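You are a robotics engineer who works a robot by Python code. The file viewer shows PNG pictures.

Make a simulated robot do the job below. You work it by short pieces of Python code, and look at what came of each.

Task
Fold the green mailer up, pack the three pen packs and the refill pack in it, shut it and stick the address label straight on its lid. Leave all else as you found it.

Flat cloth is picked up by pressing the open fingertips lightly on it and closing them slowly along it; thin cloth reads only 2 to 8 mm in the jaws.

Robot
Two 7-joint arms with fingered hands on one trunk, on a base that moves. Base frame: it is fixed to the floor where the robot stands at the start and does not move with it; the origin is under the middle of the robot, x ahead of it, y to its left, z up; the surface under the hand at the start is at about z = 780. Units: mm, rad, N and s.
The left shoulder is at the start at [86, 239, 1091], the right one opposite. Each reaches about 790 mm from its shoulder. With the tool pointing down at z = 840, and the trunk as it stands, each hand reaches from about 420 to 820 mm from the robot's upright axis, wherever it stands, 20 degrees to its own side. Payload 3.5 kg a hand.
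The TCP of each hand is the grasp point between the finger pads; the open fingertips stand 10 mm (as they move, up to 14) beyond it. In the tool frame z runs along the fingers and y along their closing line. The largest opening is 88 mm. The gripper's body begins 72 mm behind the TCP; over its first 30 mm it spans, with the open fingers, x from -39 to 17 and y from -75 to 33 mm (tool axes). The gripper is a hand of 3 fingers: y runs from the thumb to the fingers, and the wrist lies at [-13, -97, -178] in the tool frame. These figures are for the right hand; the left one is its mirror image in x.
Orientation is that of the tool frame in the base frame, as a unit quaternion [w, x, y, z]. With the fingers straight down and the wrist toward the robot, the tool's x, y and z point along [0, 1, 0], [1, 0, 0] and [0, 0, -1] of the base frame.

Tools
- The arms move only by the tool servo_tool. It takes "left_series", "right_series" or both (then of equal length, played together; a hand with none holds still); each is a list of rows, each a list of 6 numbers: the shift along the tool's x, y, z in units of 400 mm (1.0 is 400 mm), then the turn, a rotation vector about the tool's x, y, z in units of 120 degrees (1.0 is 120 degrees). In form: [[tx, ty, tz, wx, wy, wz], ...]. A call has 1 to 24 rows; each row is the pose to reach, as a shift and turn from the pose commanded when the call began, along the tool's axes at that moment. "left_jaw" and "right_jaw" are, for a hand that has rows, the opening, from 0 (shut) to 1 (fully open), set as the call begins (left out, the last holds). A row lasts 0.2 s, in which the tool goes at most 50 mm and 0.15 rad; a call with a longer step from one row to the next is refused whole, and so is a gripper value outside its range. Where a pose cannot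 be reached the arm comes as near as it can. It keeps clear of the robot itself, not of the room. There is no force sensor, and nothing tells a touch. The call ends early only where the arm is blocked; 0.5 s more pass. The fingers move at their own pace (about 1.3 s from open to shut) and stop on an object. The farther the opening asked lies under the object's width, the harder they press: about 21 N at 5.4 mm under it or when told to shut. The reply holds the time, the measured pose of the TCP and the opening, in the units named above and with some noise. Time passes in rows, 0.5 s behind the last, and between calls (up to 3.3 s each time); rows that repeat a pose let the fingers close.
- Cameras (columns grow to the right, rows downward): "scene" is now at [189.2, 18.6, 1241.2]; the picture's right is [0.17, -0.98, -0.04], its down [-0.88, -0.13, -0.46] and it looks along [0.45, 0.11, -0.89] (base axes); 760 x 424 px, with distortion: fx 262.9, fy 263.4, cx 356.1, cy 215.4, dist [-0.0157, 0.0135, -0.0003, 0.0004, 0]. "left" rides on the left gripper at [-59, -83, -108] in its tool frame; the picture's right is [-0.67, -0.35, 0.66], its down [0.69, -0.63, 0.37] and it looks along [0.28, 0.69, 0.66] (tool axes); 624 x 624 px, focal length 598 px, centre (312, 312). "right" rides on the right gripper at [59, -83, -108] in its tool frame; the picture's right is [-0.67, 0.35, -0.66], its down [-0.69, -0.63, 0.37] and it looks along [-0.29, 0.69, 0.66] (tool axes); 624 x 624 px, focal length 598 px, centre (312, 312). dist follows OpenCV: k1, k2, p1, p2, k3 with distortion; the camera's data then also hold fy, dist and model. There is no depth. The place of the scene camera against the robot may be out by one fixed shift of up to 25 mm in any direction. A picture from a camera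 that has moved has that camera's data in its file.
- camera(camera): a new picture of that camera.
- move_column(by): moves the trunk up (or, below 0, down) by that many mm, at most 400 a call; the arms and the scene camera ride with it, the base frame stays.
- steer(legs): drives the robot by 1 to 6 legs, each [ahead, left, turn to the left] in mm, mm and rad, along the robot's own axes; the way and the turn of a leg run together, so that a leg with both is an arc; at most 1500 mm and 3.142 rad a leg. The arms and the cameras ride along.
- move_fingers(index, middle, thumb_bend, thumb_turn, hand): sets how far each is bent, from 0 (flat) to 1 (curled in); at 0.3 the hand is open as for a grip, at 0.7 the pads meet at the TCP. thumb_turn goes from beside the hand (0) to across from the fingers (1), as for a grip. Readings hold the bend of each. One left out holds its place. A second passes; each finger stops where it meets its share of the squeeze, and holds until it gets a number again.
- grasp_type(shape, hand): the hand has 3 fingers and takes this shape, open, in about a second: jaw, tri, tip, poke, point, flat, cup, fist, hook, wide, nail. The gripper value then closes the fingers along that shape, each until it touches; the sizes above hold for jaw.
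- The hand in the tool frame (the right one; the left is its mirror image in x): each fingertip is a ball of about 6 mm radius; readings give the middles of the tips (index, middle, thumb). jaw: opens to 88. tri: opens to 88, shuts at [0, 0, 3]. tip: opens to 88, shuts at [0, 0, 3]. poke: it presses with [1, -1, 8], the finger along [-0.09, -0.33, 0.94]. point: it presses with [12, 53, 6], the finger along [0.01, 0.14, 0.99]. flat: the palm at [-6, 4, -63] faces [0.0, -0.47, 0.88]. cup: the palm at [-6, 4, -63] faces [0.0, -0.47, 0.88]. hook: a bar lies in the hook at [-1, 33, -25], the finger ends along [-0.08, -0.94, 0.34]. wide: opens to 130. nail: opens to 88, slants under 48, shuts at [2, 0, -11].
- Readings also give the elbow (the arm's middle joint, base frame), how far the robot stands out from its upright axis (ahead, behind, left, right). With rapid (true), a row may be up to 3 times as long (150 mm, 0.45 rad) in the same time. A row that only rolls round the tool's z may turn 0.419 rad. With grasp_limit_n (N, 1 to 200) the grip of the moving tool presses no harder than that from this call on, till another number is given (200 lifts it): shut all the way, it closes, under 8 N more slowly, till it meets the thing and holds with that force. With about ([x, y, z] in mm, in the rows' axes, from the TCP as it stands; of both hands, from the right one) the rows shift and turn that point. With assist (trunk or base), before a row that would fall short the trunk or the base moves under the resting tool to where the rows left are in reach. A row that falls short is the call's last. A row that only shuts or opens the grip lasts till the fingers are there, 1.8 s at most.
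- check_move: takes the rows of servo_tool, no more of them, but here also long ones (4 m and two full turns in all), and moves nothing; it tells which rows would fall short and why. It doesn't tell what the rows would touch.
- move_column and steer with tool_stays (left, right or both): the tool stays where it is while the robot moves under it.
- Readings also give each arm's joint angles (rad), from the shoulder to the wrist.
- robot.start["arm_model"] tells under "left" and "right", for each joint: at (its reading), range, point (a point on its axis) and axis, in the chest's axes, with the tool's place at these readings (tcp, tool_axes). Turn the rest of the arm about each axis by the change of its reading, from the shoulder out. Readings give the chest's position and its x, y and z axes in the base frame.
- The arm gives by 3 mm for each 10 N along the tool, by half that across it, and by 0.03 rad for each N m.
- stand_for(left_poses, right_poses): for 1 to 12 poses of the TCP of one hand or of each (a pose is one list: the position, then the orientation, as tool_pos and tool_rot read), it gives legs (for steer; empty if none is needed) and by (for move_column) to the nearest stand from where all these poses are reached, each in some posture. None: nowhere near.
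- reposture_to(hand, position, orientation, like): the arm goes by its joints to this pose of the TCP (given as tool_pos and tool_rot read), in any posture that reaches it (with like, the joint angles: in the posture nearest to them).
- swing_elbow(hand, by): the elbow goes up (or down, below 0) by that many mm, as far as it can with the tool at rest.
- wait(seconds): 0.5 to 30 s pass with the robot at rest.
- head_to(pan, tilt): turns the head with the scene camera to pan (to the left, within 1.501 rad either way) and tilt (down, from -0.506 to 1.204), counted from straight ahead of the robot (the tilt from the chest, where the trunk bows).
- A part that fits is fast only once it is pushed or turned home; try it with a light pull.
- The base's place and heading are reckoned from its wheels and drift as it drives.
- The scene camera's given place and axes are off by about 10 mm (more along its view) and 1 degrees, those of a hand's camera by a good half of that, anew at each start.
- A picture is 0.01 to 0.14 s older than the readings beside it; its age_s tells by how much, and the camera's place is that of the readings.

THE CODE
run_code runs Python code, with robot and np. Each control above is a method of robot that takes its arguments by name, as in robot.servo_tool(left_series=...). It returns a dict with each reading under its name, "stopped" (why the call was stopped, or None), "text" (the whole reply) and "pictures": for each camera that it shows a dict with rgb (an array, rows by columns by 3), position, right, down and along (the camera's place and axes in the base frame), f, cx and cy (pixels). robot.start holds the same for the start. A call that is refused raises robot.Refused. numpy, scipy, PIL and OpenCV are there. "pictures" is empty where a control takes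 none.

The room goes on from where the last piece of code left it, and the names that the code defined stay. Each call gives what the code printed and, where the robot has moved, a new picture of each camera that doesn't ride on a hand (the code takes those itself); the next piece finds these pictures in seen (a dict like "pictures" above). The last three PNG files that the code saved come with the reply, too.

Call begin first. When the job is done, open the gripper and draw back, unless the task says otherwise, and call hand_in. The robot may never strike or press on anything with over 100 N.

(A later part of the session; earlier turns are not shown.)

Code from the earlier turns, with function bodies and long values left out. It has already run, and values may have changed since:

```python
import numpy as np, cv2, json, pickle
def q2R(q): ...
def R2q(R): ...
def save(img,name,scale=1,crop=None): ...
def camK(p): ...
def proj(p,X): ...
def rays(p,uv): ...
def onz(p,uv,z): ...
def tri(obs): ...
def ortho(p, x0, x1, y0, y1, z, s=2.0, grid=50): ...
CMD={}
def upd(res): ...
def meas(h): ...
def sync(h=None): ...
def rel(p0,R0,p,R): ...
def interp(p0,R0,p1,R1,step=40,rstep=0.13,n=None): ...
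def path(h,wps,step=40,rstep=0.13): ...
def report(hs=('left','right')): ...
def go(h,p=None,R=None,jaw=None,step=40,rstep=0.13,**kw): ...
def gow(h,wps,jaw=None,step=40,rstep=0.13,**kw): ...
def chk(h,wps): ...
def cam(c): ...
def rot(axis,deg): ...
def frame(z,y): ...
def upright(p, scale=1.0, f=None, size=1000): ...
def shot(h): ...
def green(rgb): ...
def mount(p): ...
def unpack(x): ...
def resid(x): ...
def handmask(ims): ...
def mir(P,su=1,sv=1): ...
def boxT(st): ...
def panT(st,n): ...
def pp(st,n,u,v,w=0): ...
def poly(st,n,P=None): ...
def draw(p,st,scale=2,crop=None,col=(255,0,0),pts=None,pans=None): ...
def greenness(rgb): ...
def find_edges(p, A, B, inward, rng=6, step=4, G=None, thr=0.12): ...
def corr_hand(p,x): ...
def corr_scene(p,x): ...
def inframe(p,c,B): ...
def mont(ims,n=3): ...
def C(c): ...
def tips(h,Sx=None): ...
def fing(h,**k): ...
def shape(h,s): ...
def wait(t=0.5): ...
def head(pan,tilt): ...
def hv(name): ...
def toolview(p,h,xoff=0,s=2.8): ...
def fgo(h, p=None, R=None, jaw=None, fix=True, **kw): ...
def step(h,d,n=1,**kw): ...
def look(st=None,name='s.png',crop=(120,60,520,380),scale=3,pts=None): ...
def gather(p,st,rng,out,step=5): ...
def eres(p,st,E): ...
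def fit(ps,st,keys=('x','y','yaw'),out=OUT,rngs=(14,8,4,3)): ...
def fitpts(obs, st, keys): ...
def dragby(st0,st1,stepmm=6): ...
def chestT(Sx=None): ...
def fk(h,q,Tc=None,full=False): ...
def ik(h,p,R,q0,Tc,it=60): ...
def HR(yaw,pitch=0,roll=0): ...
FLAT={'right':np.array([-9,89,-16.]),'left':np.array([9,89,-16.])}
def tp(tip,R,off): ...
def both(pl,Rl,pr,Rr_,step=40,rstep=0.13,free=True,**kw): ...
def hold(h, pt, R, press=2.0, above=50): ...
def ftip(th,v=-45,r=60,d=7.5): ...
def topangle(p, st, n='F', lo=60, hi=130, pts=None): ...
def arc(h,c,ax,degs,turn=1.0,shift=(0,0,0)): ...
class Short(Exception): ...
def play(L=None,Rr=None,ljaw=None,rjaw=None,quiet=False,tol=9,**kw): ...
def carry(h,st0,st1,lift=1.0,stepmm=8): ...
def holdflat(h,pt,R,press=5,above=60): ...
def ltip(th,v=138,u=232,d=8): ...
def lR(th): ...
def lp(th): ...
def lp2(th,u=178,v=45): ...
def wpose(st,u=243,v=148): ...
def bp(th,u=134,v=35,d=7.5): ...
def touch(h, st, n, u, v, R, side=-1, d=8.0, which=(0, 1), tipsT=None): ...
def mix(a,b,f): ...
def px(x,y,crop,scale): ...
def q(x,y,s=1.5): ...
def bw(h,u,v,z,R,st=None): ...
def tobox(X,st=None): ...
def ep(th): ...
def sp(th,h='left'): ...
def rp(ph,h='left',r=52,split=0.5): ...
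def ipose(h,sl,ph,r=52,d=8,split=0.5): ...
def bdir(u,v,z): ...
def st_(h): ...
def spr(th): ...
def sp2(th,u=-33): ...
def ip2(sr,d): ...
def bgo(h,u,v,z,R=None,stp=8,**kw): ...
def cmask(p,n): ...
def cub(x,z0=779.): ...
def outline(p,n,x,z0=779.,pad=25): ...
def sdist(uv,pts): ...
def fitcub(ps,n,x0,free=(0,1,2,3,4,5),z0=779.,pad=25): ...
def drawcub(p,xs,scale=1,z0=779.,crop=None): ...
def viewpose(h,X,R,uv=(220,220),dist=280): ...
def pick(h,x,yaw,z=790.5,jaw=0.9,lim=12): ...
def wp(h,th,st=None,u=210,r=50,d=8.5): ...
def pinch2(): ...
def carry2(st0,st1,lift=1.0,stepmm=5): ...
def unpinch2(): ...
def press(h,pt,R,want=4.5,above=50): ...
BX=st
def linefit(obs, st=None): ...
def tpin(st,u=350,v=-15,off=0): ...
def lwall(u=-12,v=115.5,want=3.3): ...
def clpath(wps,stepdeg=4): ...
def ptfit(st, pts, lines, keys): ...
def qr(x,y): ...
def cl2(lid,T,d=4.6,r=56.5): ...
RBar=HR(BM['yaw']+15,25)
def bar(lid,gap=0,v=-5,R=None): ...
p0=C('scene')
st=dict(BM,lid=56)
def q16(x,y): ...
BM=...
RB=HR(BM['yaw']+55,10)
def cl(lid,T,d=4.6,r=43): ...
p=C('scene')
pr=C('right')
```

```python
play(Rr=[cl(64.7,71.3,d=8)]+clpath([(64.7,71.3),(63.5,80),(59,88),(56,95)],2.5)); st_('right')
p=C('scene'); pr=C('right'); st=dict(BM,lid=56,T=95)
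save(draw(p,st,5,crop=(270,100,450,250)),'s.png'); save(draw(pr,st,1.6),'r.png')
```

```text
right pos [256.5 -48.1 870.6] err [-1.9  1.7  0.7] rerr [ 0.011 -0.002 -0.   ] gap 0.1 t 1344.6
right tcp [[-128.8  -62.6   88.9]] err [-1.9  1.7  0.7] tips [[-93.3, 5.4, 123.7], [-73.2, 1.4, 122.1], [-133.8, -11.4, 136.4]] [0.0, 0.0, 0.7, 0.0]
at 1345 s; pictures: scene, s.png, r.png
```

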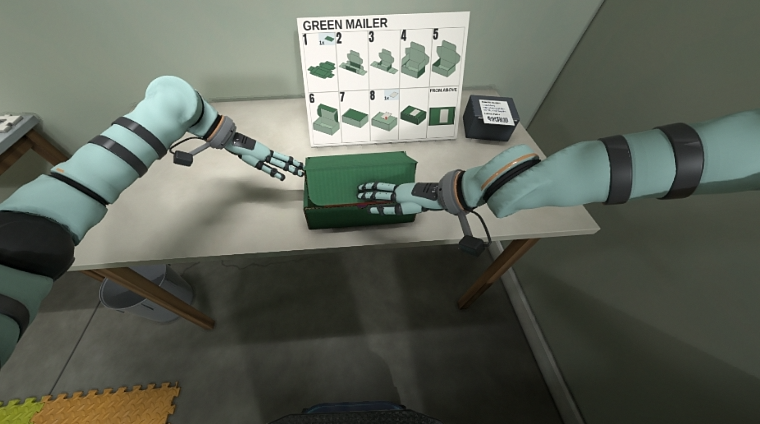

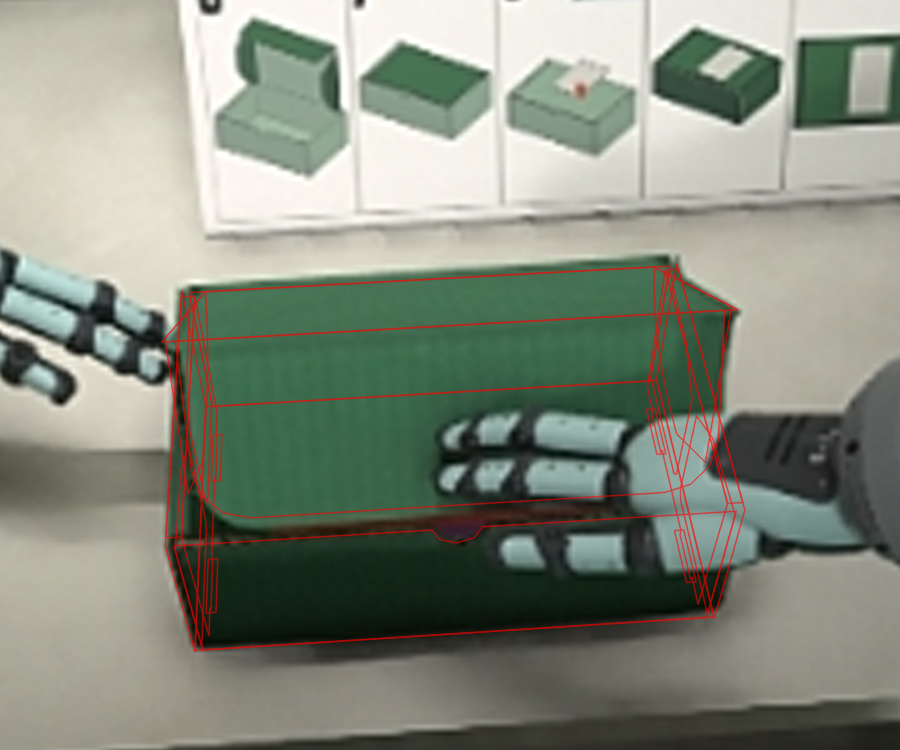

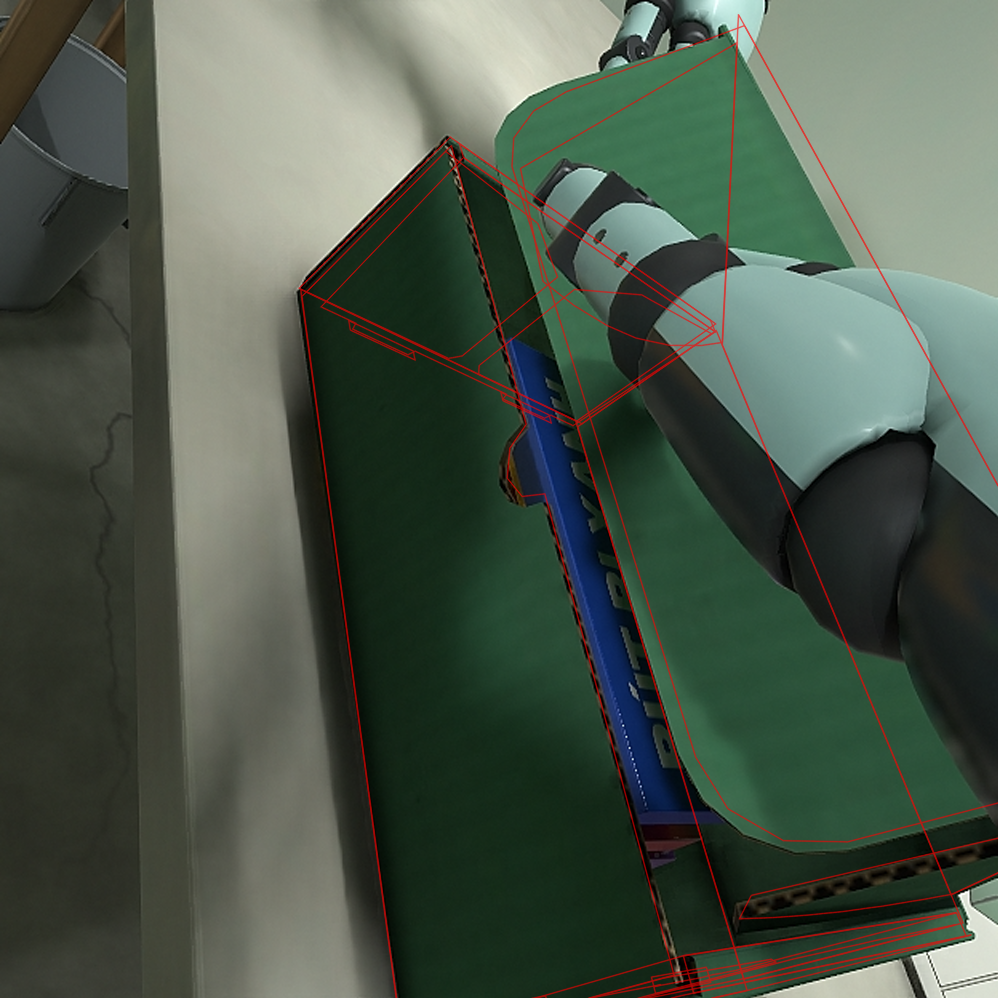

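```python
c5=(270,100)
st=ptfit(dict(BM,lid=57,T=92),[(pr,'lid',294.5,104.6,q16(723,29)),(pr,'SL',-75,115.7,q16(301,290)),(pr,'F',-149.5,112.3,q16(450,145)),(pr,'F',-149.5,-112.3,q16(682,980)),(p,'lid',294.5,104.6,px(165,347,c5,5)),(p,'lid',294.5,-104.6,px(738,314,c5,5))],
 [(pr,'T',(364,70),(364,-70),[q16(503,180),q16(570,400),q16(668,735)]),(pr,'F',(-149.5,100),(-149.5,-100),[q16(490,300),q16(600,690)]),(p,'T',(364,70),(364,-70),[px(260,531,c5,5),px(420,522,c5,5)])],('x','y','yaw','lid','T'))
Tt=np.linalg.inv(panT(st,'T')); fp=Tt[:3,:3]@tips('right')[1]+Tt[:3,3]; print('finger on tuck',fp.round(1),'tip',tobox(pp(st,'T',364,0),dict(st,z=781.7)))
save(draw(pr,st,1.6),'r.png')
```

```text
{'x': 384.2, 'y': 18.2, 'yaw': 2.3, 'lid': 57.7, 'T': 85.8} [ 0.7 -4.7 -1.   0.3  1.2  1.7 -0.9 -0.  -0.   1.1  0.1  0.7 -1.1 -1.   1.5  2.3  0.5 -0.6 -0.2]
finger on tuck [333.3   2.4  -3.3] tip [[-89.782   0.     95.431]]
at 1345 s; pictures: r.png
```

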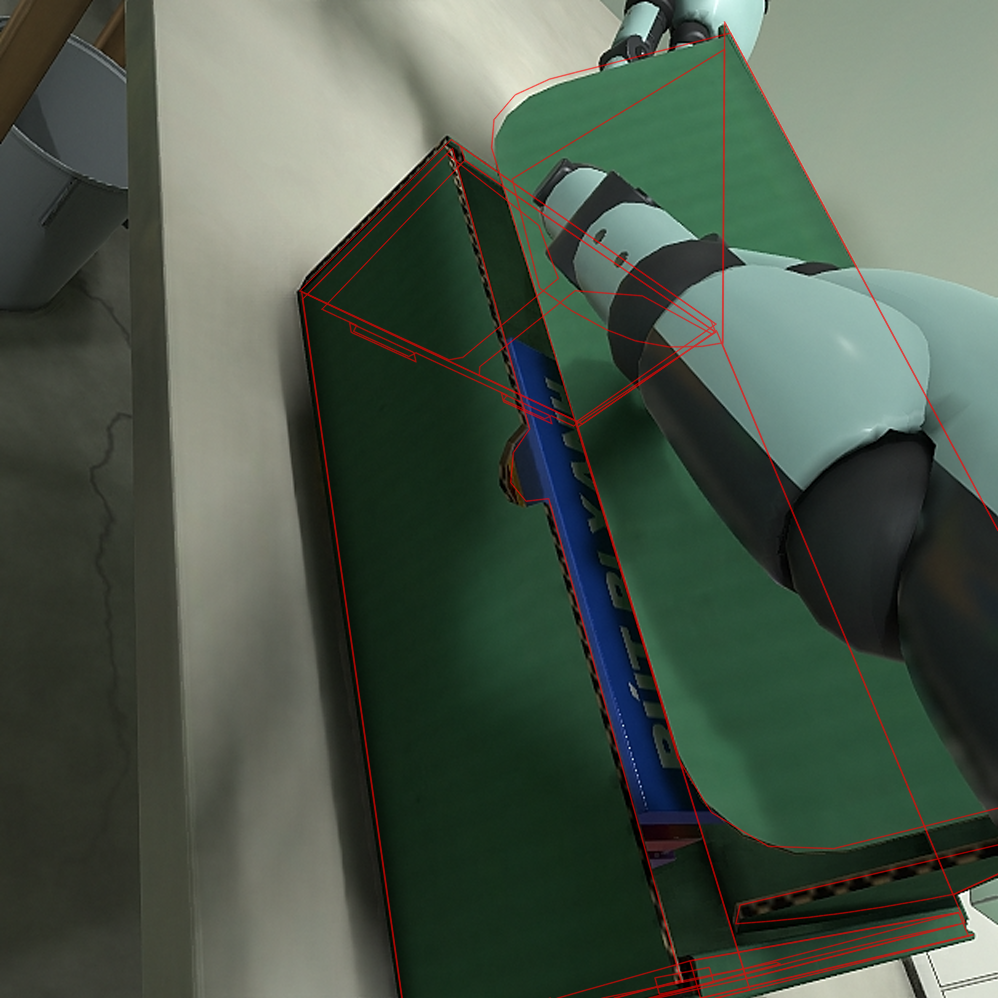

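```python
import inspect
import glob
p=C('scene'); pl=C('left'); pr=C('right')
save(draw(p,None,4,crop=(240,80,500,290)),'a.png')
save(np.hstack([pl['rgb'],pr['rgb']]),'b.png')
save(draw(p,st,4,crop=(240,80,500,290)),'c.png')
report(); print(tobox(tips('right'),st).round(1)); print(tobox(tips('left'),st).round(1))
print(CMD['right'][0], cl(56,95)[0])
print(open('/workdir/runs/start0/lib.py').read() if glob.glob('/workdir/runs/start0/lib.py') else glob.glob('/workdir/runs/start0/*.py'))
```

```text
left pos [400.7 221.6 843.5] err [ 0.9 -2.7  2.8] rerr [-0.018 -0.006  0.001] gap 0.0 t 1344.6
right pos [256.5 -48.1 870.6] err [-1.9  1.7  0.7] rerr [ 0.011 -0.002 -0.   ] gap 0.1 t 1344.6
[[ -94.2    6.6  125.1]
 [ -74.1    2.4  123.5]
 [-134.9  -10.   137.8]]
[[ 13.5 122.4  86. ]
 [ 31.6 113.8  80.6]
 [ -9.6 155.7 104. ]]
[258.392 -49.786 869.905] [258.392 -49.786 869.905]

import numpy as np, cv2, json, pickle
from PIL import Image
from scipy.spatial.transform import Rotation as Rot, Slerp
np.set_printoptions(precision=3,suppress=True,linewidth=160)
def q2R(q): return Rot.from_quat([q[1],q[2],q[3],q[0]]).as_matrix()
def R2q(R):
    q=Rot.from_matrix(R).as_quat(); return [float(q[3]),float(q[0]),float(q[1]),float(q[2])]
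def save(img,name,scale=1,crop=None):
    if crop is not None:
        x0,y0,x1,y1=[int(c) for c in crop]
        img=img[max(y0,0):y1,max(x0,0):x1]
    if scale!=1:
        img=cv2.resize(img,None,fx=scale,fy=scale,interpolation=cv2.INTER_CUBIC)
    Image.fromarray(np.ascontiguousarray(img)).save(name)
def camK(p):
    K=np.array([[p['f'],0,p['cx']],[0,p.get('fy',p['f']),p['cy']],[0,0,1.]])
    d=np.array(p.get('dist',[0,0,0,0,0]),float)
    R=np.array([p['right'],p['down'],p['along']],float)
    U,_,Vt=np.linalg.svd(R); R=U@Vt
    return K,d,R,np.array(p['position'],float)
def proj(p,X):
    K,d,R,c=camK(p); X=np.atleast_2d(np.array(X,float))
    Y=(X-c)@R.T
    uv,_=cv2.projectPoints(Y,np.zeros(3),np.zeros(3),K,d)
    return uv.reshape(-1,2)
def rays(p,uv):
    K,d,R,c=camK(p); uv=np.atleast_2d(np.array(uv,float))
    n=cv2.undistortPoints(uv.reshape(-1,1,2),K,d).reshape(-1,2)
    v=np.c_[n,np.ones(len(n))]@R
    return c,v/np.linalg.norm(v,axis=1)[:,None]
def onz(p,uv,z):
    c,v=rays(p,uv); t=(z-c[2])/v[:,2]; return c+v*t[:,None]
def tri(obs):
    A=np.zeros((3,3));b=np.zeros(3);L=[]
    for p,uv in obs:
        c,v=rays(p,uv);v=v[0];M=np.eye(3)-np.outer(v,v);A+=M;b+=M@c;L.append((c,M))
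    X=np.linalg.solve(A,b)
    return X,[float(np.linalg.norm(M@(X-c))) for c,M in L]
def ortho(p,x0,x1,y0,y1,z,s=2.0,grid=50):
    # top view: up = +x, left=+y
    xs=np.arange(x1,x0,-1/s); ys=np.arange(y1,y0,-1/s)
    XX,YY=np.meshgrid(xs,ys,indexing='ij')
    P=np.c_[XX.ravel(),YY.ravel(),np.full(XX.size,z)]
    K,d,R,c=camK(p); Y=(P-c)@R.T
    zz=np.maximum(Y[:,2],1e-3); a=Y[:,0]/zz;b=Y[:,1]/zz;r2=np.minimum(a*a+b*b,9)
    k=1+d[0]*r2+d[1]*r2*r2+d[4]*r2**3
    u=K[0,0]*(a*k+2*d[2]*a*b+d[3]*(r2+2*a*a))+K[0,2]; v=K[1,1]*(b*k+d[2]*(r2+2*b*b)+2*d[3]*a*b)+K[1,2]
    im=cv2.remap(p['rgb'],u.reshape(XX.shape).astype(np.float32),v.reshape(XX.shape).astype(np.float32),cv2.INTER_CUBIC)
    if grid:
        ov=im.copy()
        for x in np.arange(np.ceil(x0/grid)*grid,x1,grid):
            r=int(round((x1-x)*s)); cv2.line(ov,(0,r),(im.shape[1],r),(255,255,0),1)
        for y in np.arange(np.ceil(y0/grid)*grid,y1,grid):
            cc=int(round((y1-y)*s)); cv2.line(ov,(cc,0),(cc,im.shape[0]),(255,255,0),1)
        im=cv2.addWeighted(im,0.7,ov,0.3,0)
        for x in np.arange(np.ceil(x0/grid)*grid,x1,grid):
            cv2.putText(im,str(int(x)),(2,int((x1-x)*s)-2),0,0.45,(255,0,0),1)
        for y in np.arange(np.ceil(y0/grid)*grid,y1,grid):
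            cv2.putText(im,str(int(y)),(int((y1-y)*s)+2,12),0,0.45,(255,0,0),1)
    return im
at 1345 s; pictures: a.png, b.png, c.png
```

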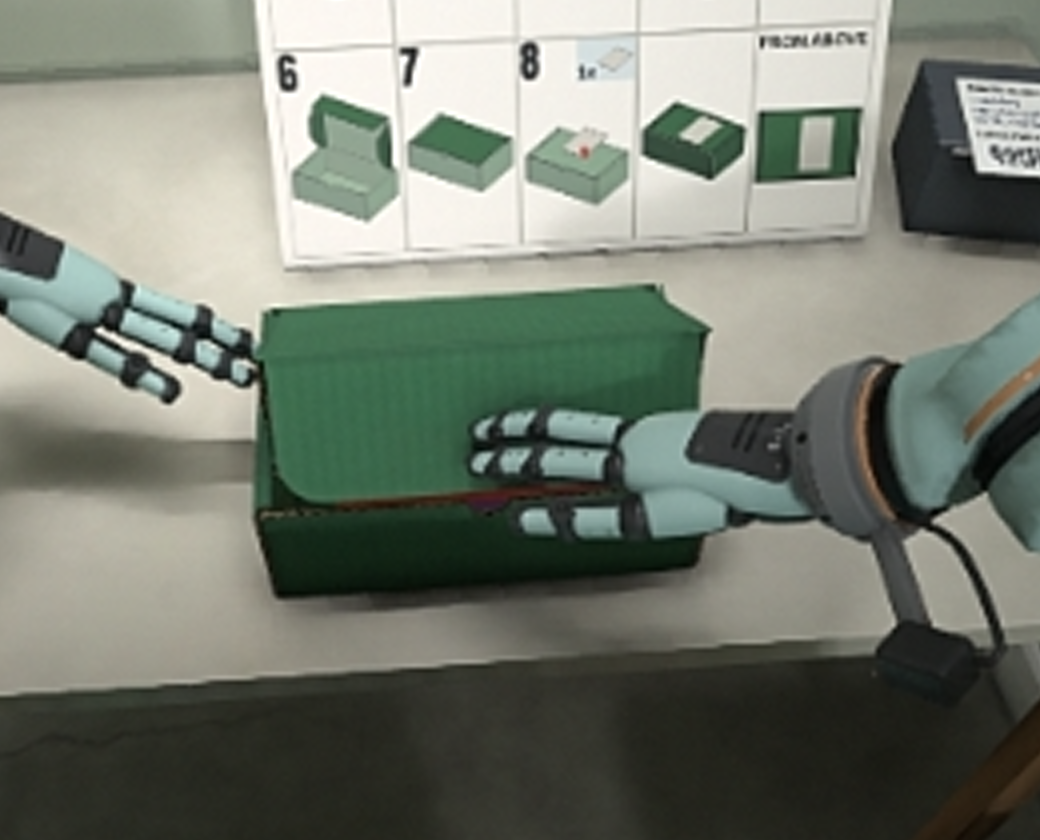

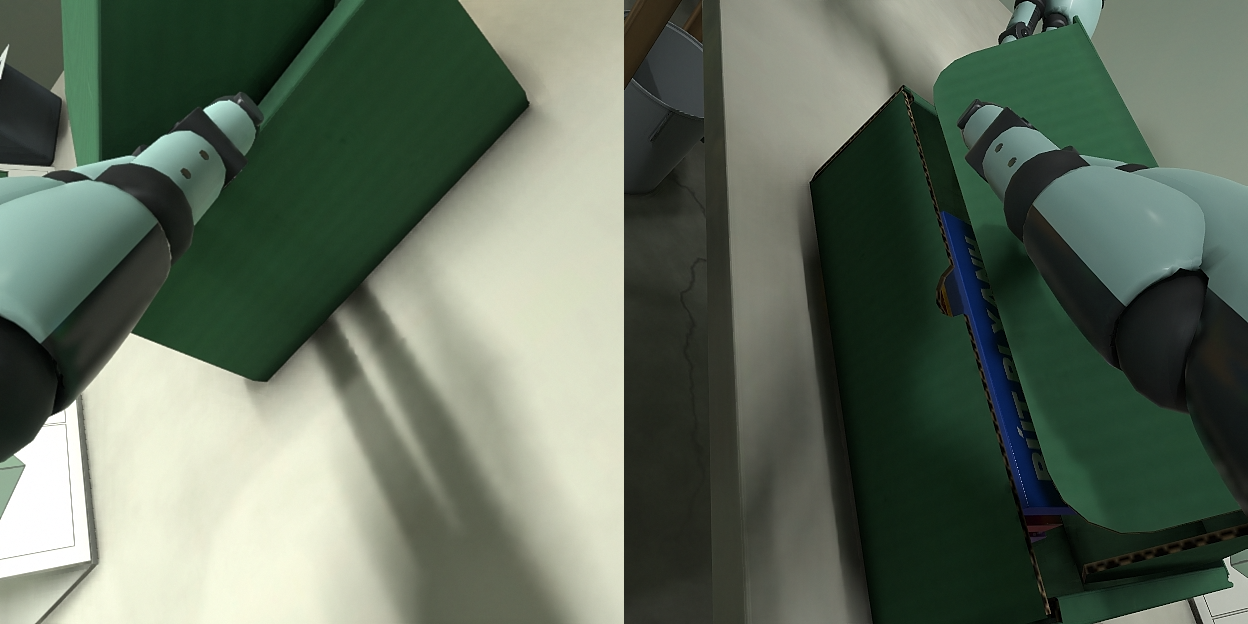

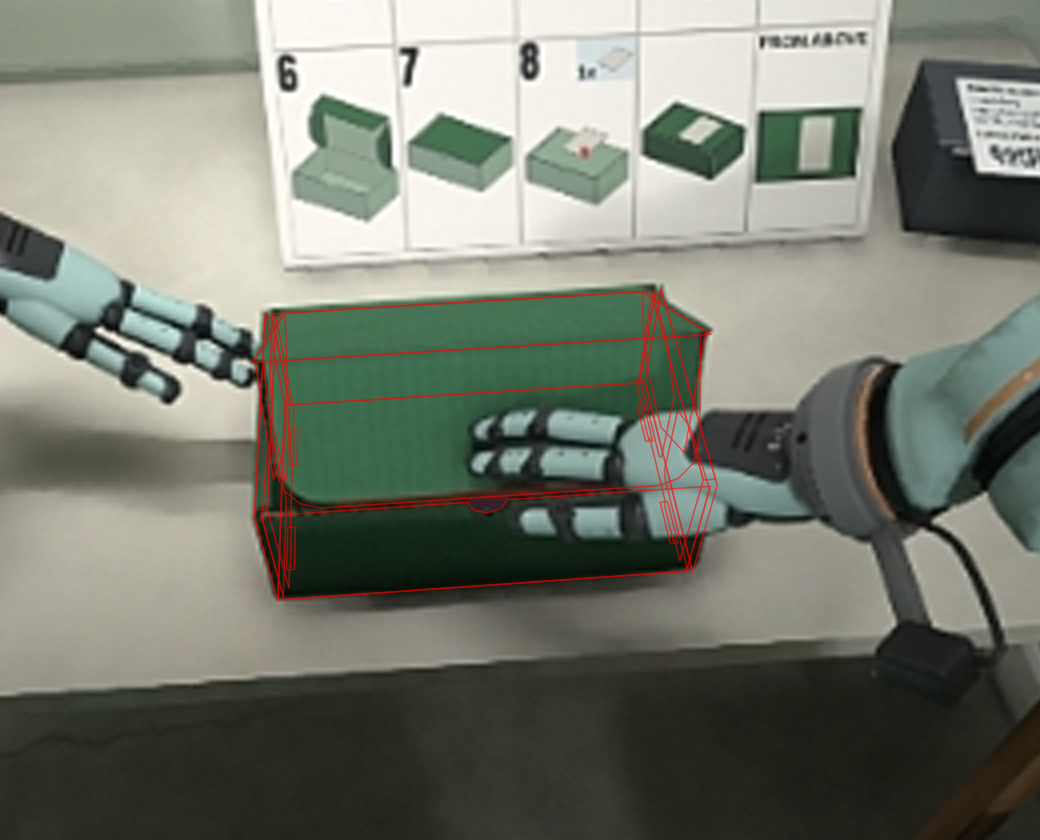

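```python
BM=dict(st)
def cl0(lid,T,d=3.3,r=39): return tp(pp(dict(BM,lid=lid,T=T),'T',294.5+r,0,-d),RB,FLAT['right'])
OFF=CMD['right'][0]-cl0(57.7,85.8)[0]; print(OFF)
def cl(lid,T,d=3.3,r=39):
    p,R=cl0(lid,T,d,r); return (p+OFF,R)
for w in [(57.7,85.8),(56,98),(58,105),(61,108),(63,108),(67,105),(71,102)]:
    s_=dict(BM,lid=w[0],T=w[1]); print(w,tobox(pp(s_,'T',364,0),BM).round(1),tobox(pp(s_,'T',333.5,0,-3.3),BM).round(1))
play(Rr=clpath([(57.7,85.8),(57,98)]))
p=C('scene'); pr=C('right')
s_=dict(BM,lid=57,T=98)
save(draw(p,s_,4,crop=(270,100,450,250)),'a.png')
save(np.hstack([draw(pr,None,1.5),draw(pr,s_,1.5)]),'b.png')
```

```text
[ 2.33   1.108 -2.384]
(57.7, 85.8) [[-89.8   0.   96.7]] [[-74.3   0.  123.2]]
(56, 98) [[-76.5   0.   93.7]] [[-66.1   0.  122.6]]
(58, 105) [[-69.2  -0.   85.5]] [[-63.4  -0.  115.6]]
(61, 108) [[-66.    0.   77.2]] [[-63.4   0.  107.7]]
(63, 108) [[-65.9   0.   72.3]] [[-64.4   0.  102.9]]
(67, 105) [[-69.    0.   62.9]] [[-68.1   0.   93.6]]
(71, 102) [[-71.5   0.   53.3]] [[-71.   0.  84.]]
right pos [264.  -48.5 867.5] err [-1.7  1.   0.7] rerr [ 0.012 -0.004 -0.   ] gap 0.1 t 1345.5
at 1345 s; pictures: scene, a.png, b.png
```

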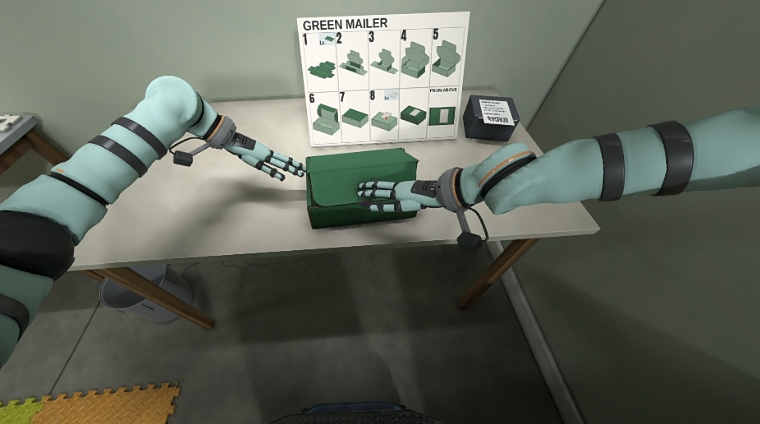

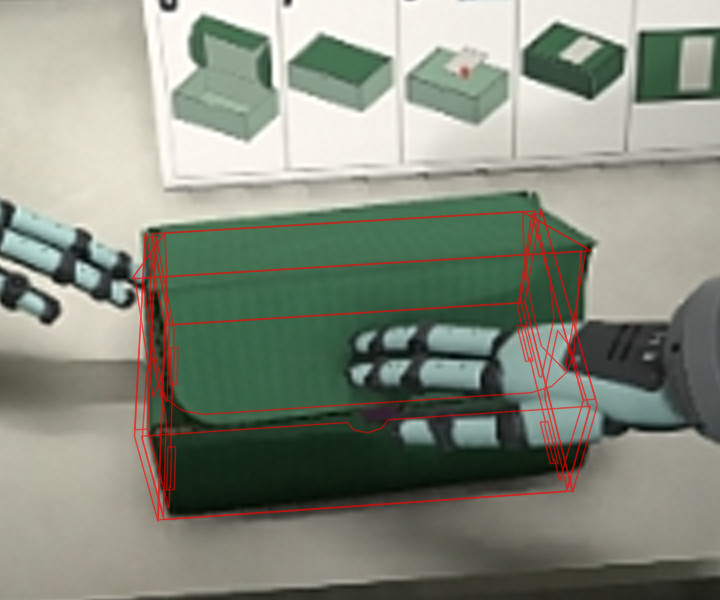

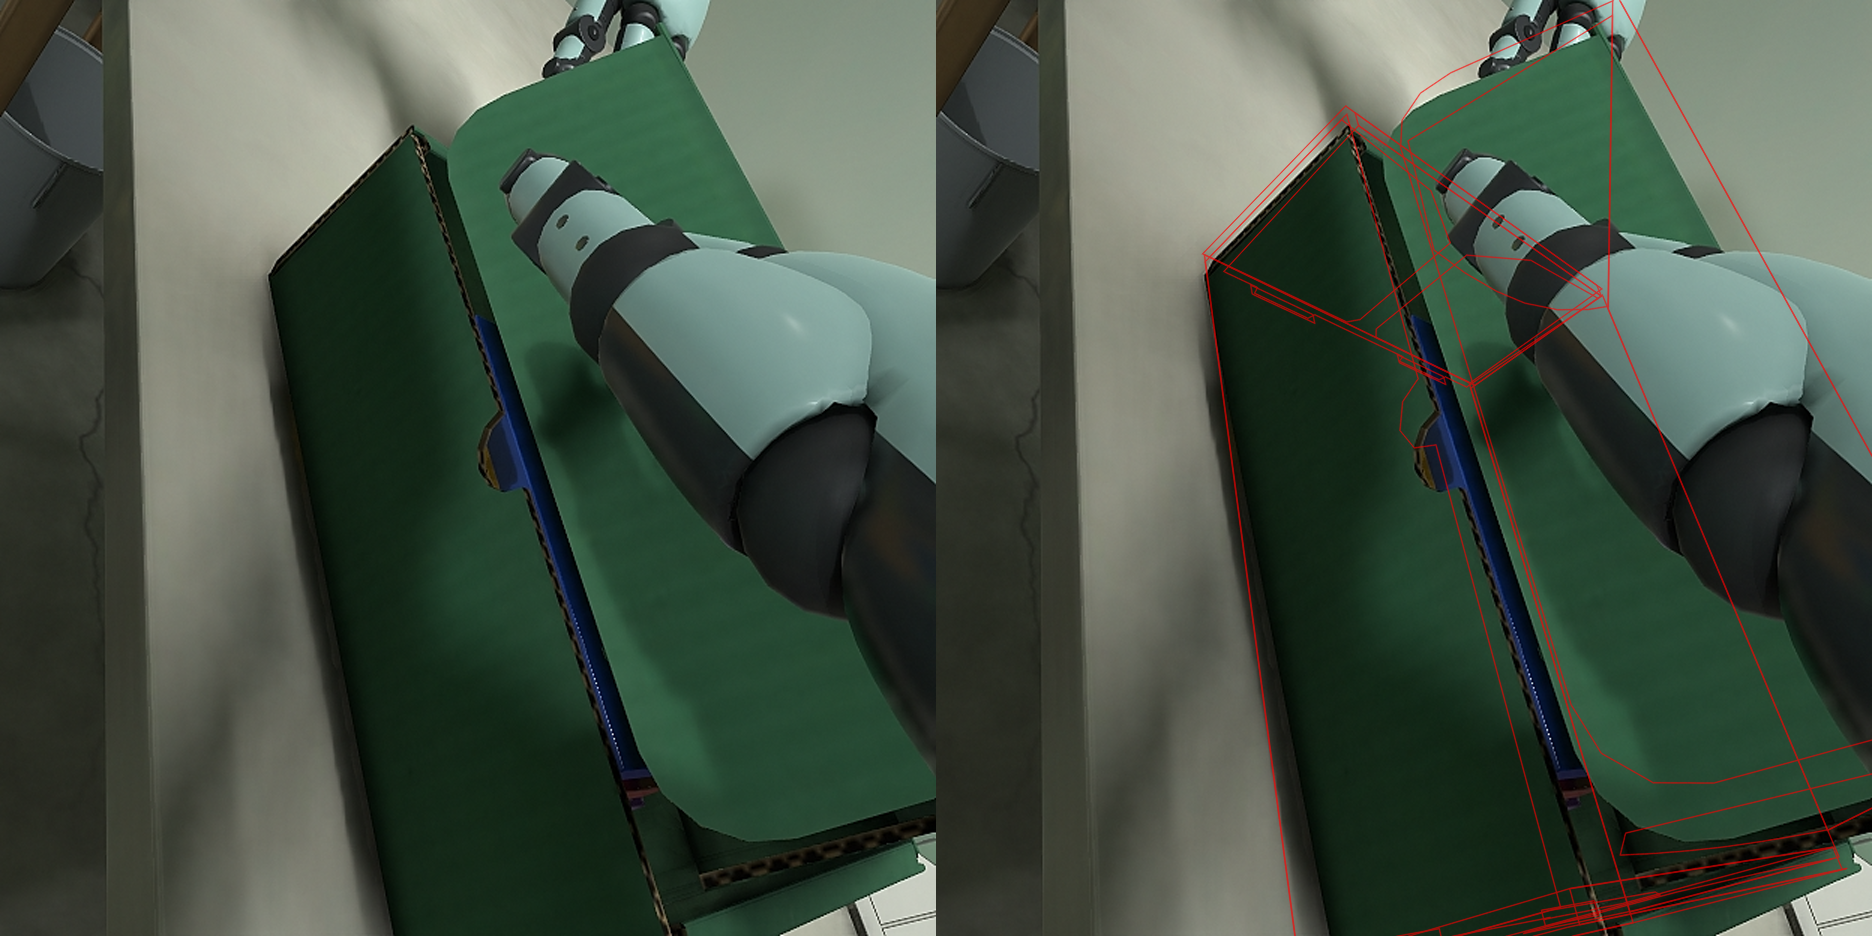

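```python
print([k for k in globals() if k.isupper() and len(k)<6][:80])
for n in ('F','T','lid'):
    Q=poly(BM,n); T_=np.linalg.inv(panT(BM,n)); print(n,(Q@T_[:3,:3].T+T_[:3,3]).round(1).tolist())
save(draw(p,None,6,crop=(290,130,440,240)),'a.png')
```

```text
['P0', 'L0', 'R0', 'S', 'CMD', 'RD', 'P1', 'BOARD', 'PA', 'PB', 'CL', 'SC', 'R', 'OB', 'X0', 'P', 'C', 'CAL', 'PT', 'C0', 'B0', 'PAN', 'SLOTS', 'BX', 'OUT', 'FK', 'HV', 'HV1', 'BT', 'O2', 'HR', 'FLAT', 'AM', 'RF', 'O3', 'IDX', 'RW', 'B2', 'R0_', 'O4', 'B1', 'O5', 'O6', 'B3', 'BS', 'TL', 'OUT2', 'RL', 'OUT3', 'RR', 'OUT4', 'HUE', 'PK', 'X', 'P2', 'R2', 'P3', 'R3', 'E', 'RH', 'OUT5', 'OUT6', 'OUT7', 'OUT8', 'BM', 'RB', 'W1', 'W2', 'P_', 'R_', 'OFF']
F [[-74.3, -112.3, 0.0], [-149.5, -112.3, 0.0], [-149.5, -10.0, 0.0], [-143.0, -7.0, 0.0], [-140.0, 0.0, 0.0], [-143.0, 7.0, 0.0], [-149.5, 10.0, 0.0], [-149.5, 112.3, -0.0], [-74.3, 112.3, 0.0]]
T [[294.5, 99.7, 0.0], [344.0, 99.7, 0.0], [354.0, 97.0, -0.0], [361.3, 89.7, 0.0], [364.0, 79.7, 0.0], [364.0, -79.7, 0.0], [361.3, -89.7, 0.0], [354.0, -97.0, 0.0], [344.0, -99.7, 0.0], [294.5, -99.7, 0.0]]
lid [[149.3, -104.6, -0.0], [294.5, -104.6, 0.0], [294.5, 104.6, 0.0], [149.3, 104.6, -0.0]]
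at 1345 s; pictures: a.png
```

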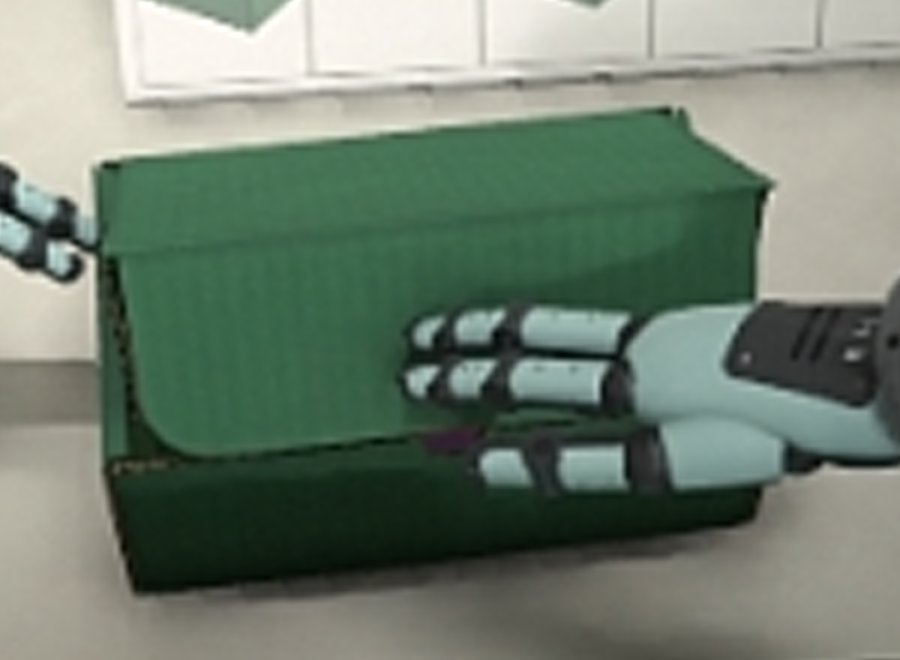

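```python
c6=lambda x,y: px(x,y,(290,130),6)
pts=[(pr,'F',-149.5,112.3,q(413,130)),(pr,'F',-149.5,10,q(500,412)),(pr,'F',-149.5,-10,q(527,490)),(pr,'T',294.5,99.7,q(668,37)),
     (p,'lid',294.5,-104.6,c6(768,186)),(p,'lid',149.3,-104.6,c6(668,112)),(p,'F',-149.5,112.3,c6(112,466))]
lines=[(pr,'F',(-149.5,112),(-149.5,-112),[q(440,215),q(600,730),q(668,930)]),(pr,'F',(-74.3,112),(-74.3,-112),[q(272,280),q(325,560),q(392,930)]),
       (pr,'T',(364,80),(364,-80),[q(449,165),q(500,345),q(570,560),q(637,750)]),(pr,'T',(344,-99.7),(294.5,-99.7),[q(775,840),q(935,798)]),
       (p,'T',(364,80),(364,-80),[c6(215,456),c6(400,435)]),(p,'lid',(294.5,100),(294.5,-100),[c6(130,254),c6(450,217),c6(740,187)]),(p,'F',(-74.3,112),(-74.3,-112),[c6(140,590),c6(740,522)])]
st=ptfit(dict(BM,lid=58,T=90),pts,lines,('x','y','yaw','lid','T'))
print(tobox(pp(st,'T',364,0),st).round(1), tobox(tips('right'),st).round(1), tobox(tips('left'),st).round(1))
Ti=np.linalg.inv(panT(st,'T')); print((tips('right')@Ti[:3,:3].T+Ti[:3,3]).round(1))
save(draw(p,st,4,crop=(270,100,450,250)),'a.png')
save(draw(pr,st,1.5),'b.png')
```

```text
{'x': 390.3, 'y': 13.5, 'yaw': 5.2, 'lid': 59.8, 'T': 93.6} [ 2.1  2.2  2.6  0.5 -1.1 -5.6 -0.4 -8.   2.2  1.1 -1.2  1.1  1.1  0.9  1.2  2.  -1.3 -0.  -0.7  0.4 -2.5  2.5  2.7 -0.4 -1.5  0.8 -0.3 -0.6 -0.3 -1.3 -1.6
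 -1.2 -1.4]
[[-82.3   0.   85.8]] [[ -92.1   15.5  122.2]
 [ -71.3    9.1  120.8]
 [-133.5    1.   134.8]] [[ 13.8 127.2  85.8]
 [ 31.4 117.7  80.3]
 [ -7.5 161.7 103.8]]
[[335.8  15.5 -25. ]
 [327.8   9.1  -5.7]
 [343.1   1.  -67.7]]
at 1345 s; pictures: a.png, b.png
```

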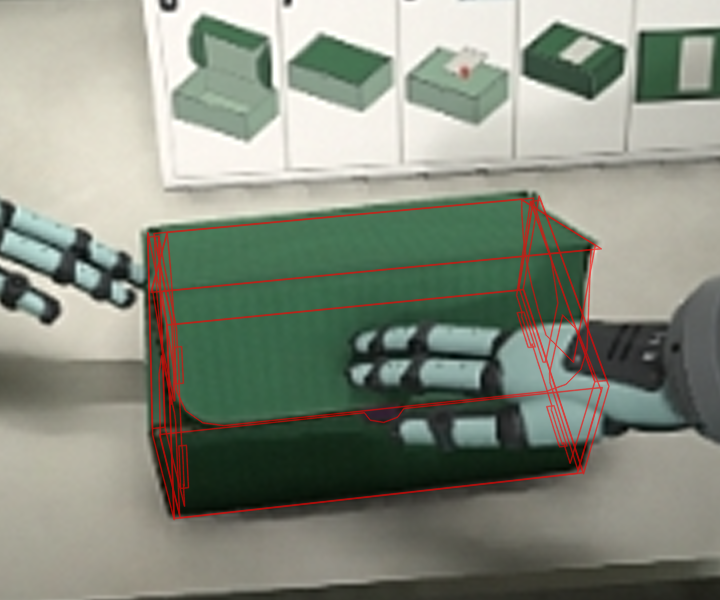

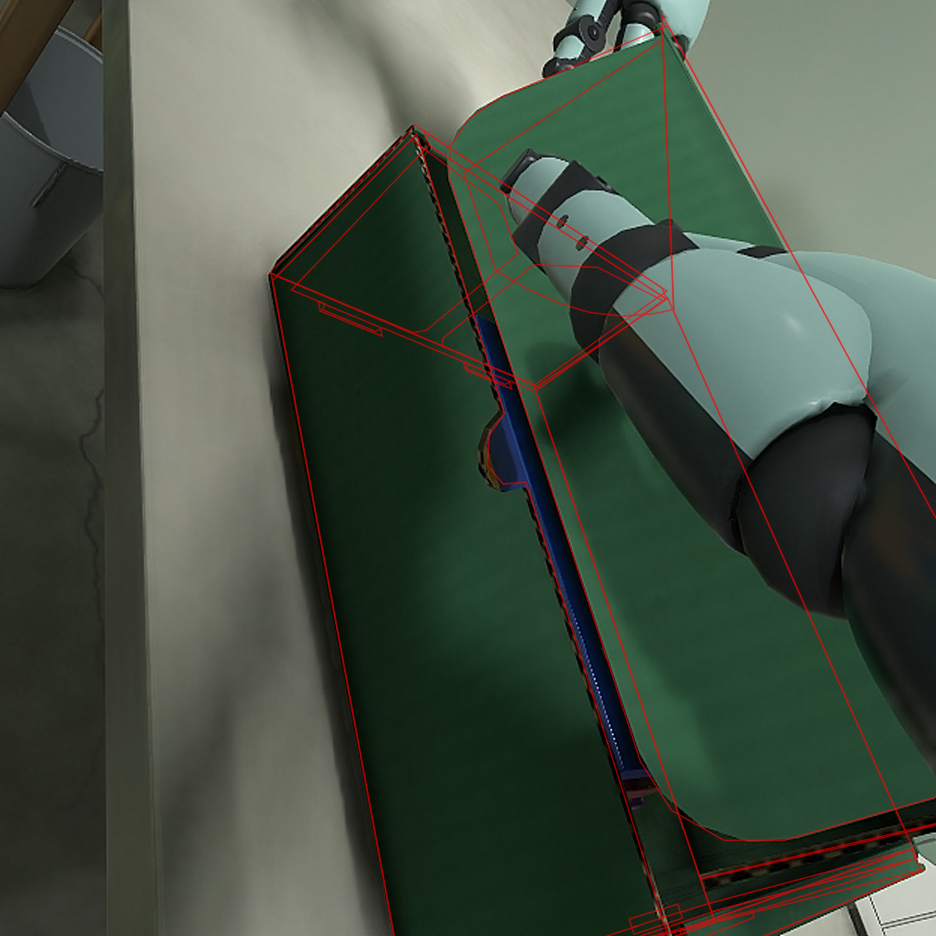

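```python
BM=dict(st)
n_=-panT(st,'T')[:3,2]; print(n_)
step('right',n_*8+[0,0,-1],n=1); step('right',bdir(st,[-18,0,3]) if False else np.array([-18,-1.5,4]),n=2)
step('left',[0,12,16],n=2)
p=C('scene'); pr=C('right')
save(draw(p,None,6,crop=(290,130,440,240)),'a.png'); save(draw(pr,None,1.5),'b.png'); report()
```

```text
[-0.891 -0.081  0.447]
left pos [400.7 234.7 857.2] err [ 0.9 -1.6  0.5] rerr [-0.002 -0.004 -0.003] gap 0.0 t 1348.5
right pos [238.4 -51.2 873.9] err [-2.2  0.4  0.5] rerr [ 0.01   0.001 -0.002] gap 0.1 t 1348.5
at 1349 s; pictures: scene, a.png, b.png
```

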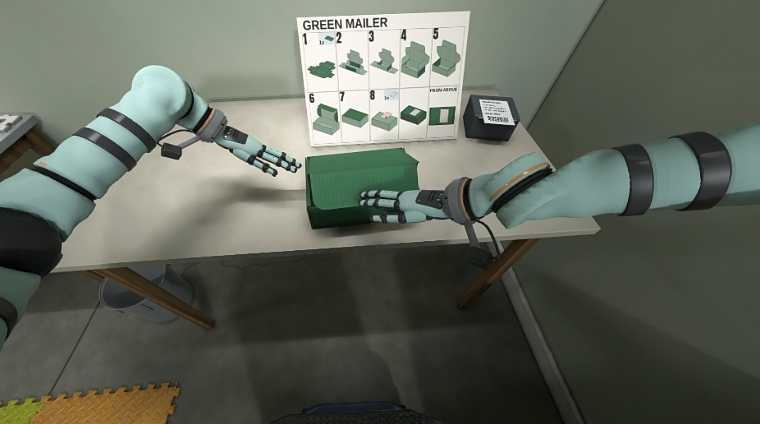

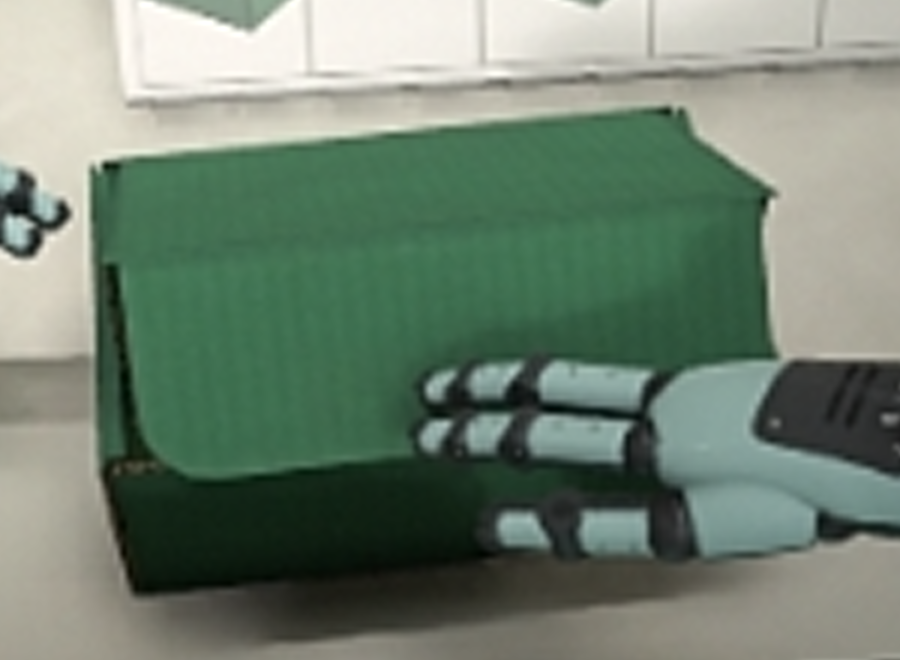

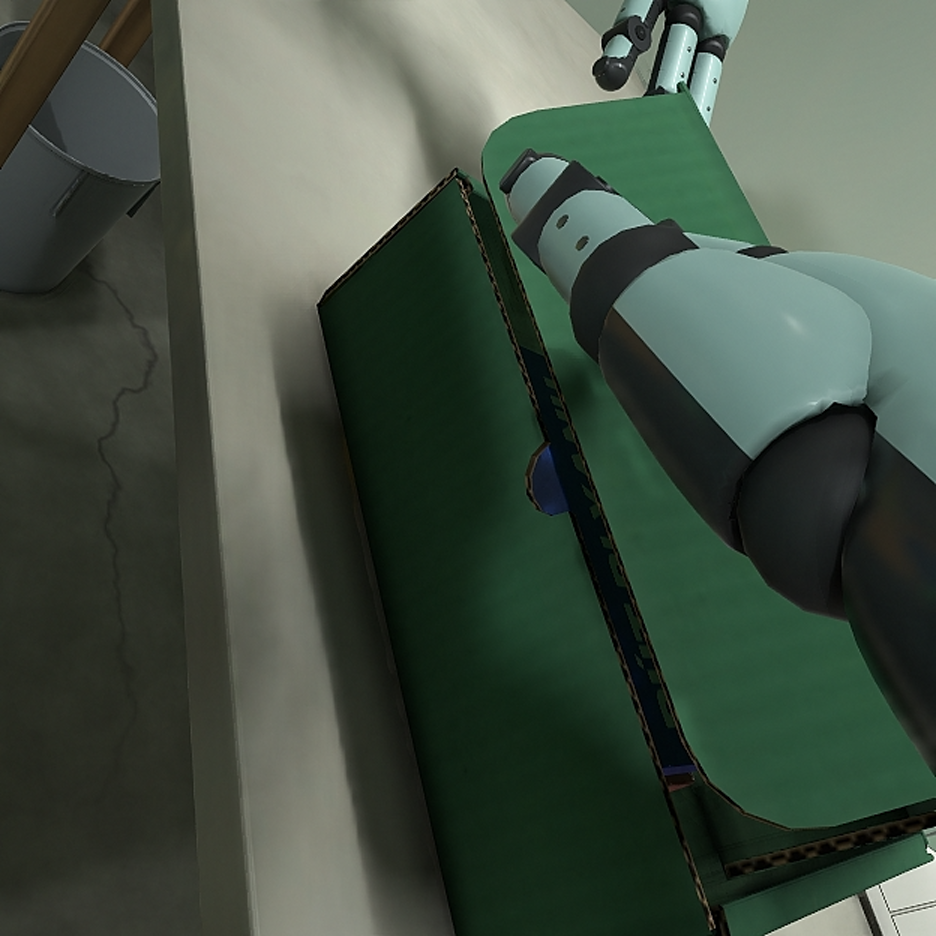

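```python
pts=[(pr,'F',-149.5,112.3,q(457,172)),(pr,'F',-149.5,10,q(545,442)),(pr,'F',-149.5,-10,q(567,513)),(pr,'T',294.5,99.7,q(680,95)),
     (p,'lid',294.5,-104.6,c6(772,194)),(p,'lid',149.3,-104.6,c6(668,112)),(p,'F',-149.5,112.3,c6(110,467))]
lines=[(pr,'F',(-149.5,112),(-149.5,-112),[q(485,260),q(640,720),q(714,925)]),(pr,'F',(-74.3,112),(-74.3,-112),[q(320,308),q(382,600),q(455,930)]),
       (pr,'T',(364,80),(364,-80),[q(490,200),q(545,350),q(610,530),q(690,755)]),(pr,'T',(344,-99.7),(294.5,-99.7),[q(835,826),q(935,798)]),
       (p,'T',(364,80),(364,-80),[c6(215,479),c6(400,459)]),(p,'lid',(294.5,100),(294.5,-100),[c6(130,264),c6(450,228),c6(740,196)]),(p,'F',(-74.3,112),(-74.3,-112),[c6(140,590),c6(500,553)])]
st=ptfit(dict(BM,lid=60,T=75),pts,lines,('x','y','yaw','lid','T'))
print(tobox(pp(st,'T',364,0),st).round(1), tobox(tips('right'),st).round(1), tobox(tips('left'),st).round(1))
Ti=np.linalg.inv(panT(st,'T')); print((tips('right')@Ti[:3,:3].T+Ti[:3,3]).round(1))
BM=dict(st); BX.update({k:st[k] for k in('x','y','yaw')})
pl=C('left')
save(draw(p,st,4,crop=(270,100,450,250)),'a.png')
save(np.hstack([draw(pl,st,1.5),draw(pr,st,1.5)]),'b.png')
```

```text
{'x': 390.0, 'y': 16.4, 'yaw': 5.6, 'lid': 61.3, 'T': 67.6} [ 0.3  3.   2.2  0.8  2.1 -3.7  1.5 -7.2  0.1  1.6 -2.7  1.   0.1  1.3  0.6  1.6 -1.  -1.9 -0.1  0.   0.7 -0.1 -0.4 -0.  -0.1  0.4 -2.2 -2.  -1.  -1.5 -1.8
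 -1.7 -0.7]
[[-107.2    0.   101.3]] [[-117.4   13.   128.2]
 [ -98.     7.8  125.1]
 [-158.9   -1.1  141.1]] [[ 16.  136.4  98.4]
 [ 33.3 126.9  92.4]
 [ -5.  170.8 117. ]]
[[355.   13.  -27.4]
 [341.9   7.8 -12.8]
 [379.3  -1.1 -63.4]]
at 1349 s; pictures: a.png, b.png
```

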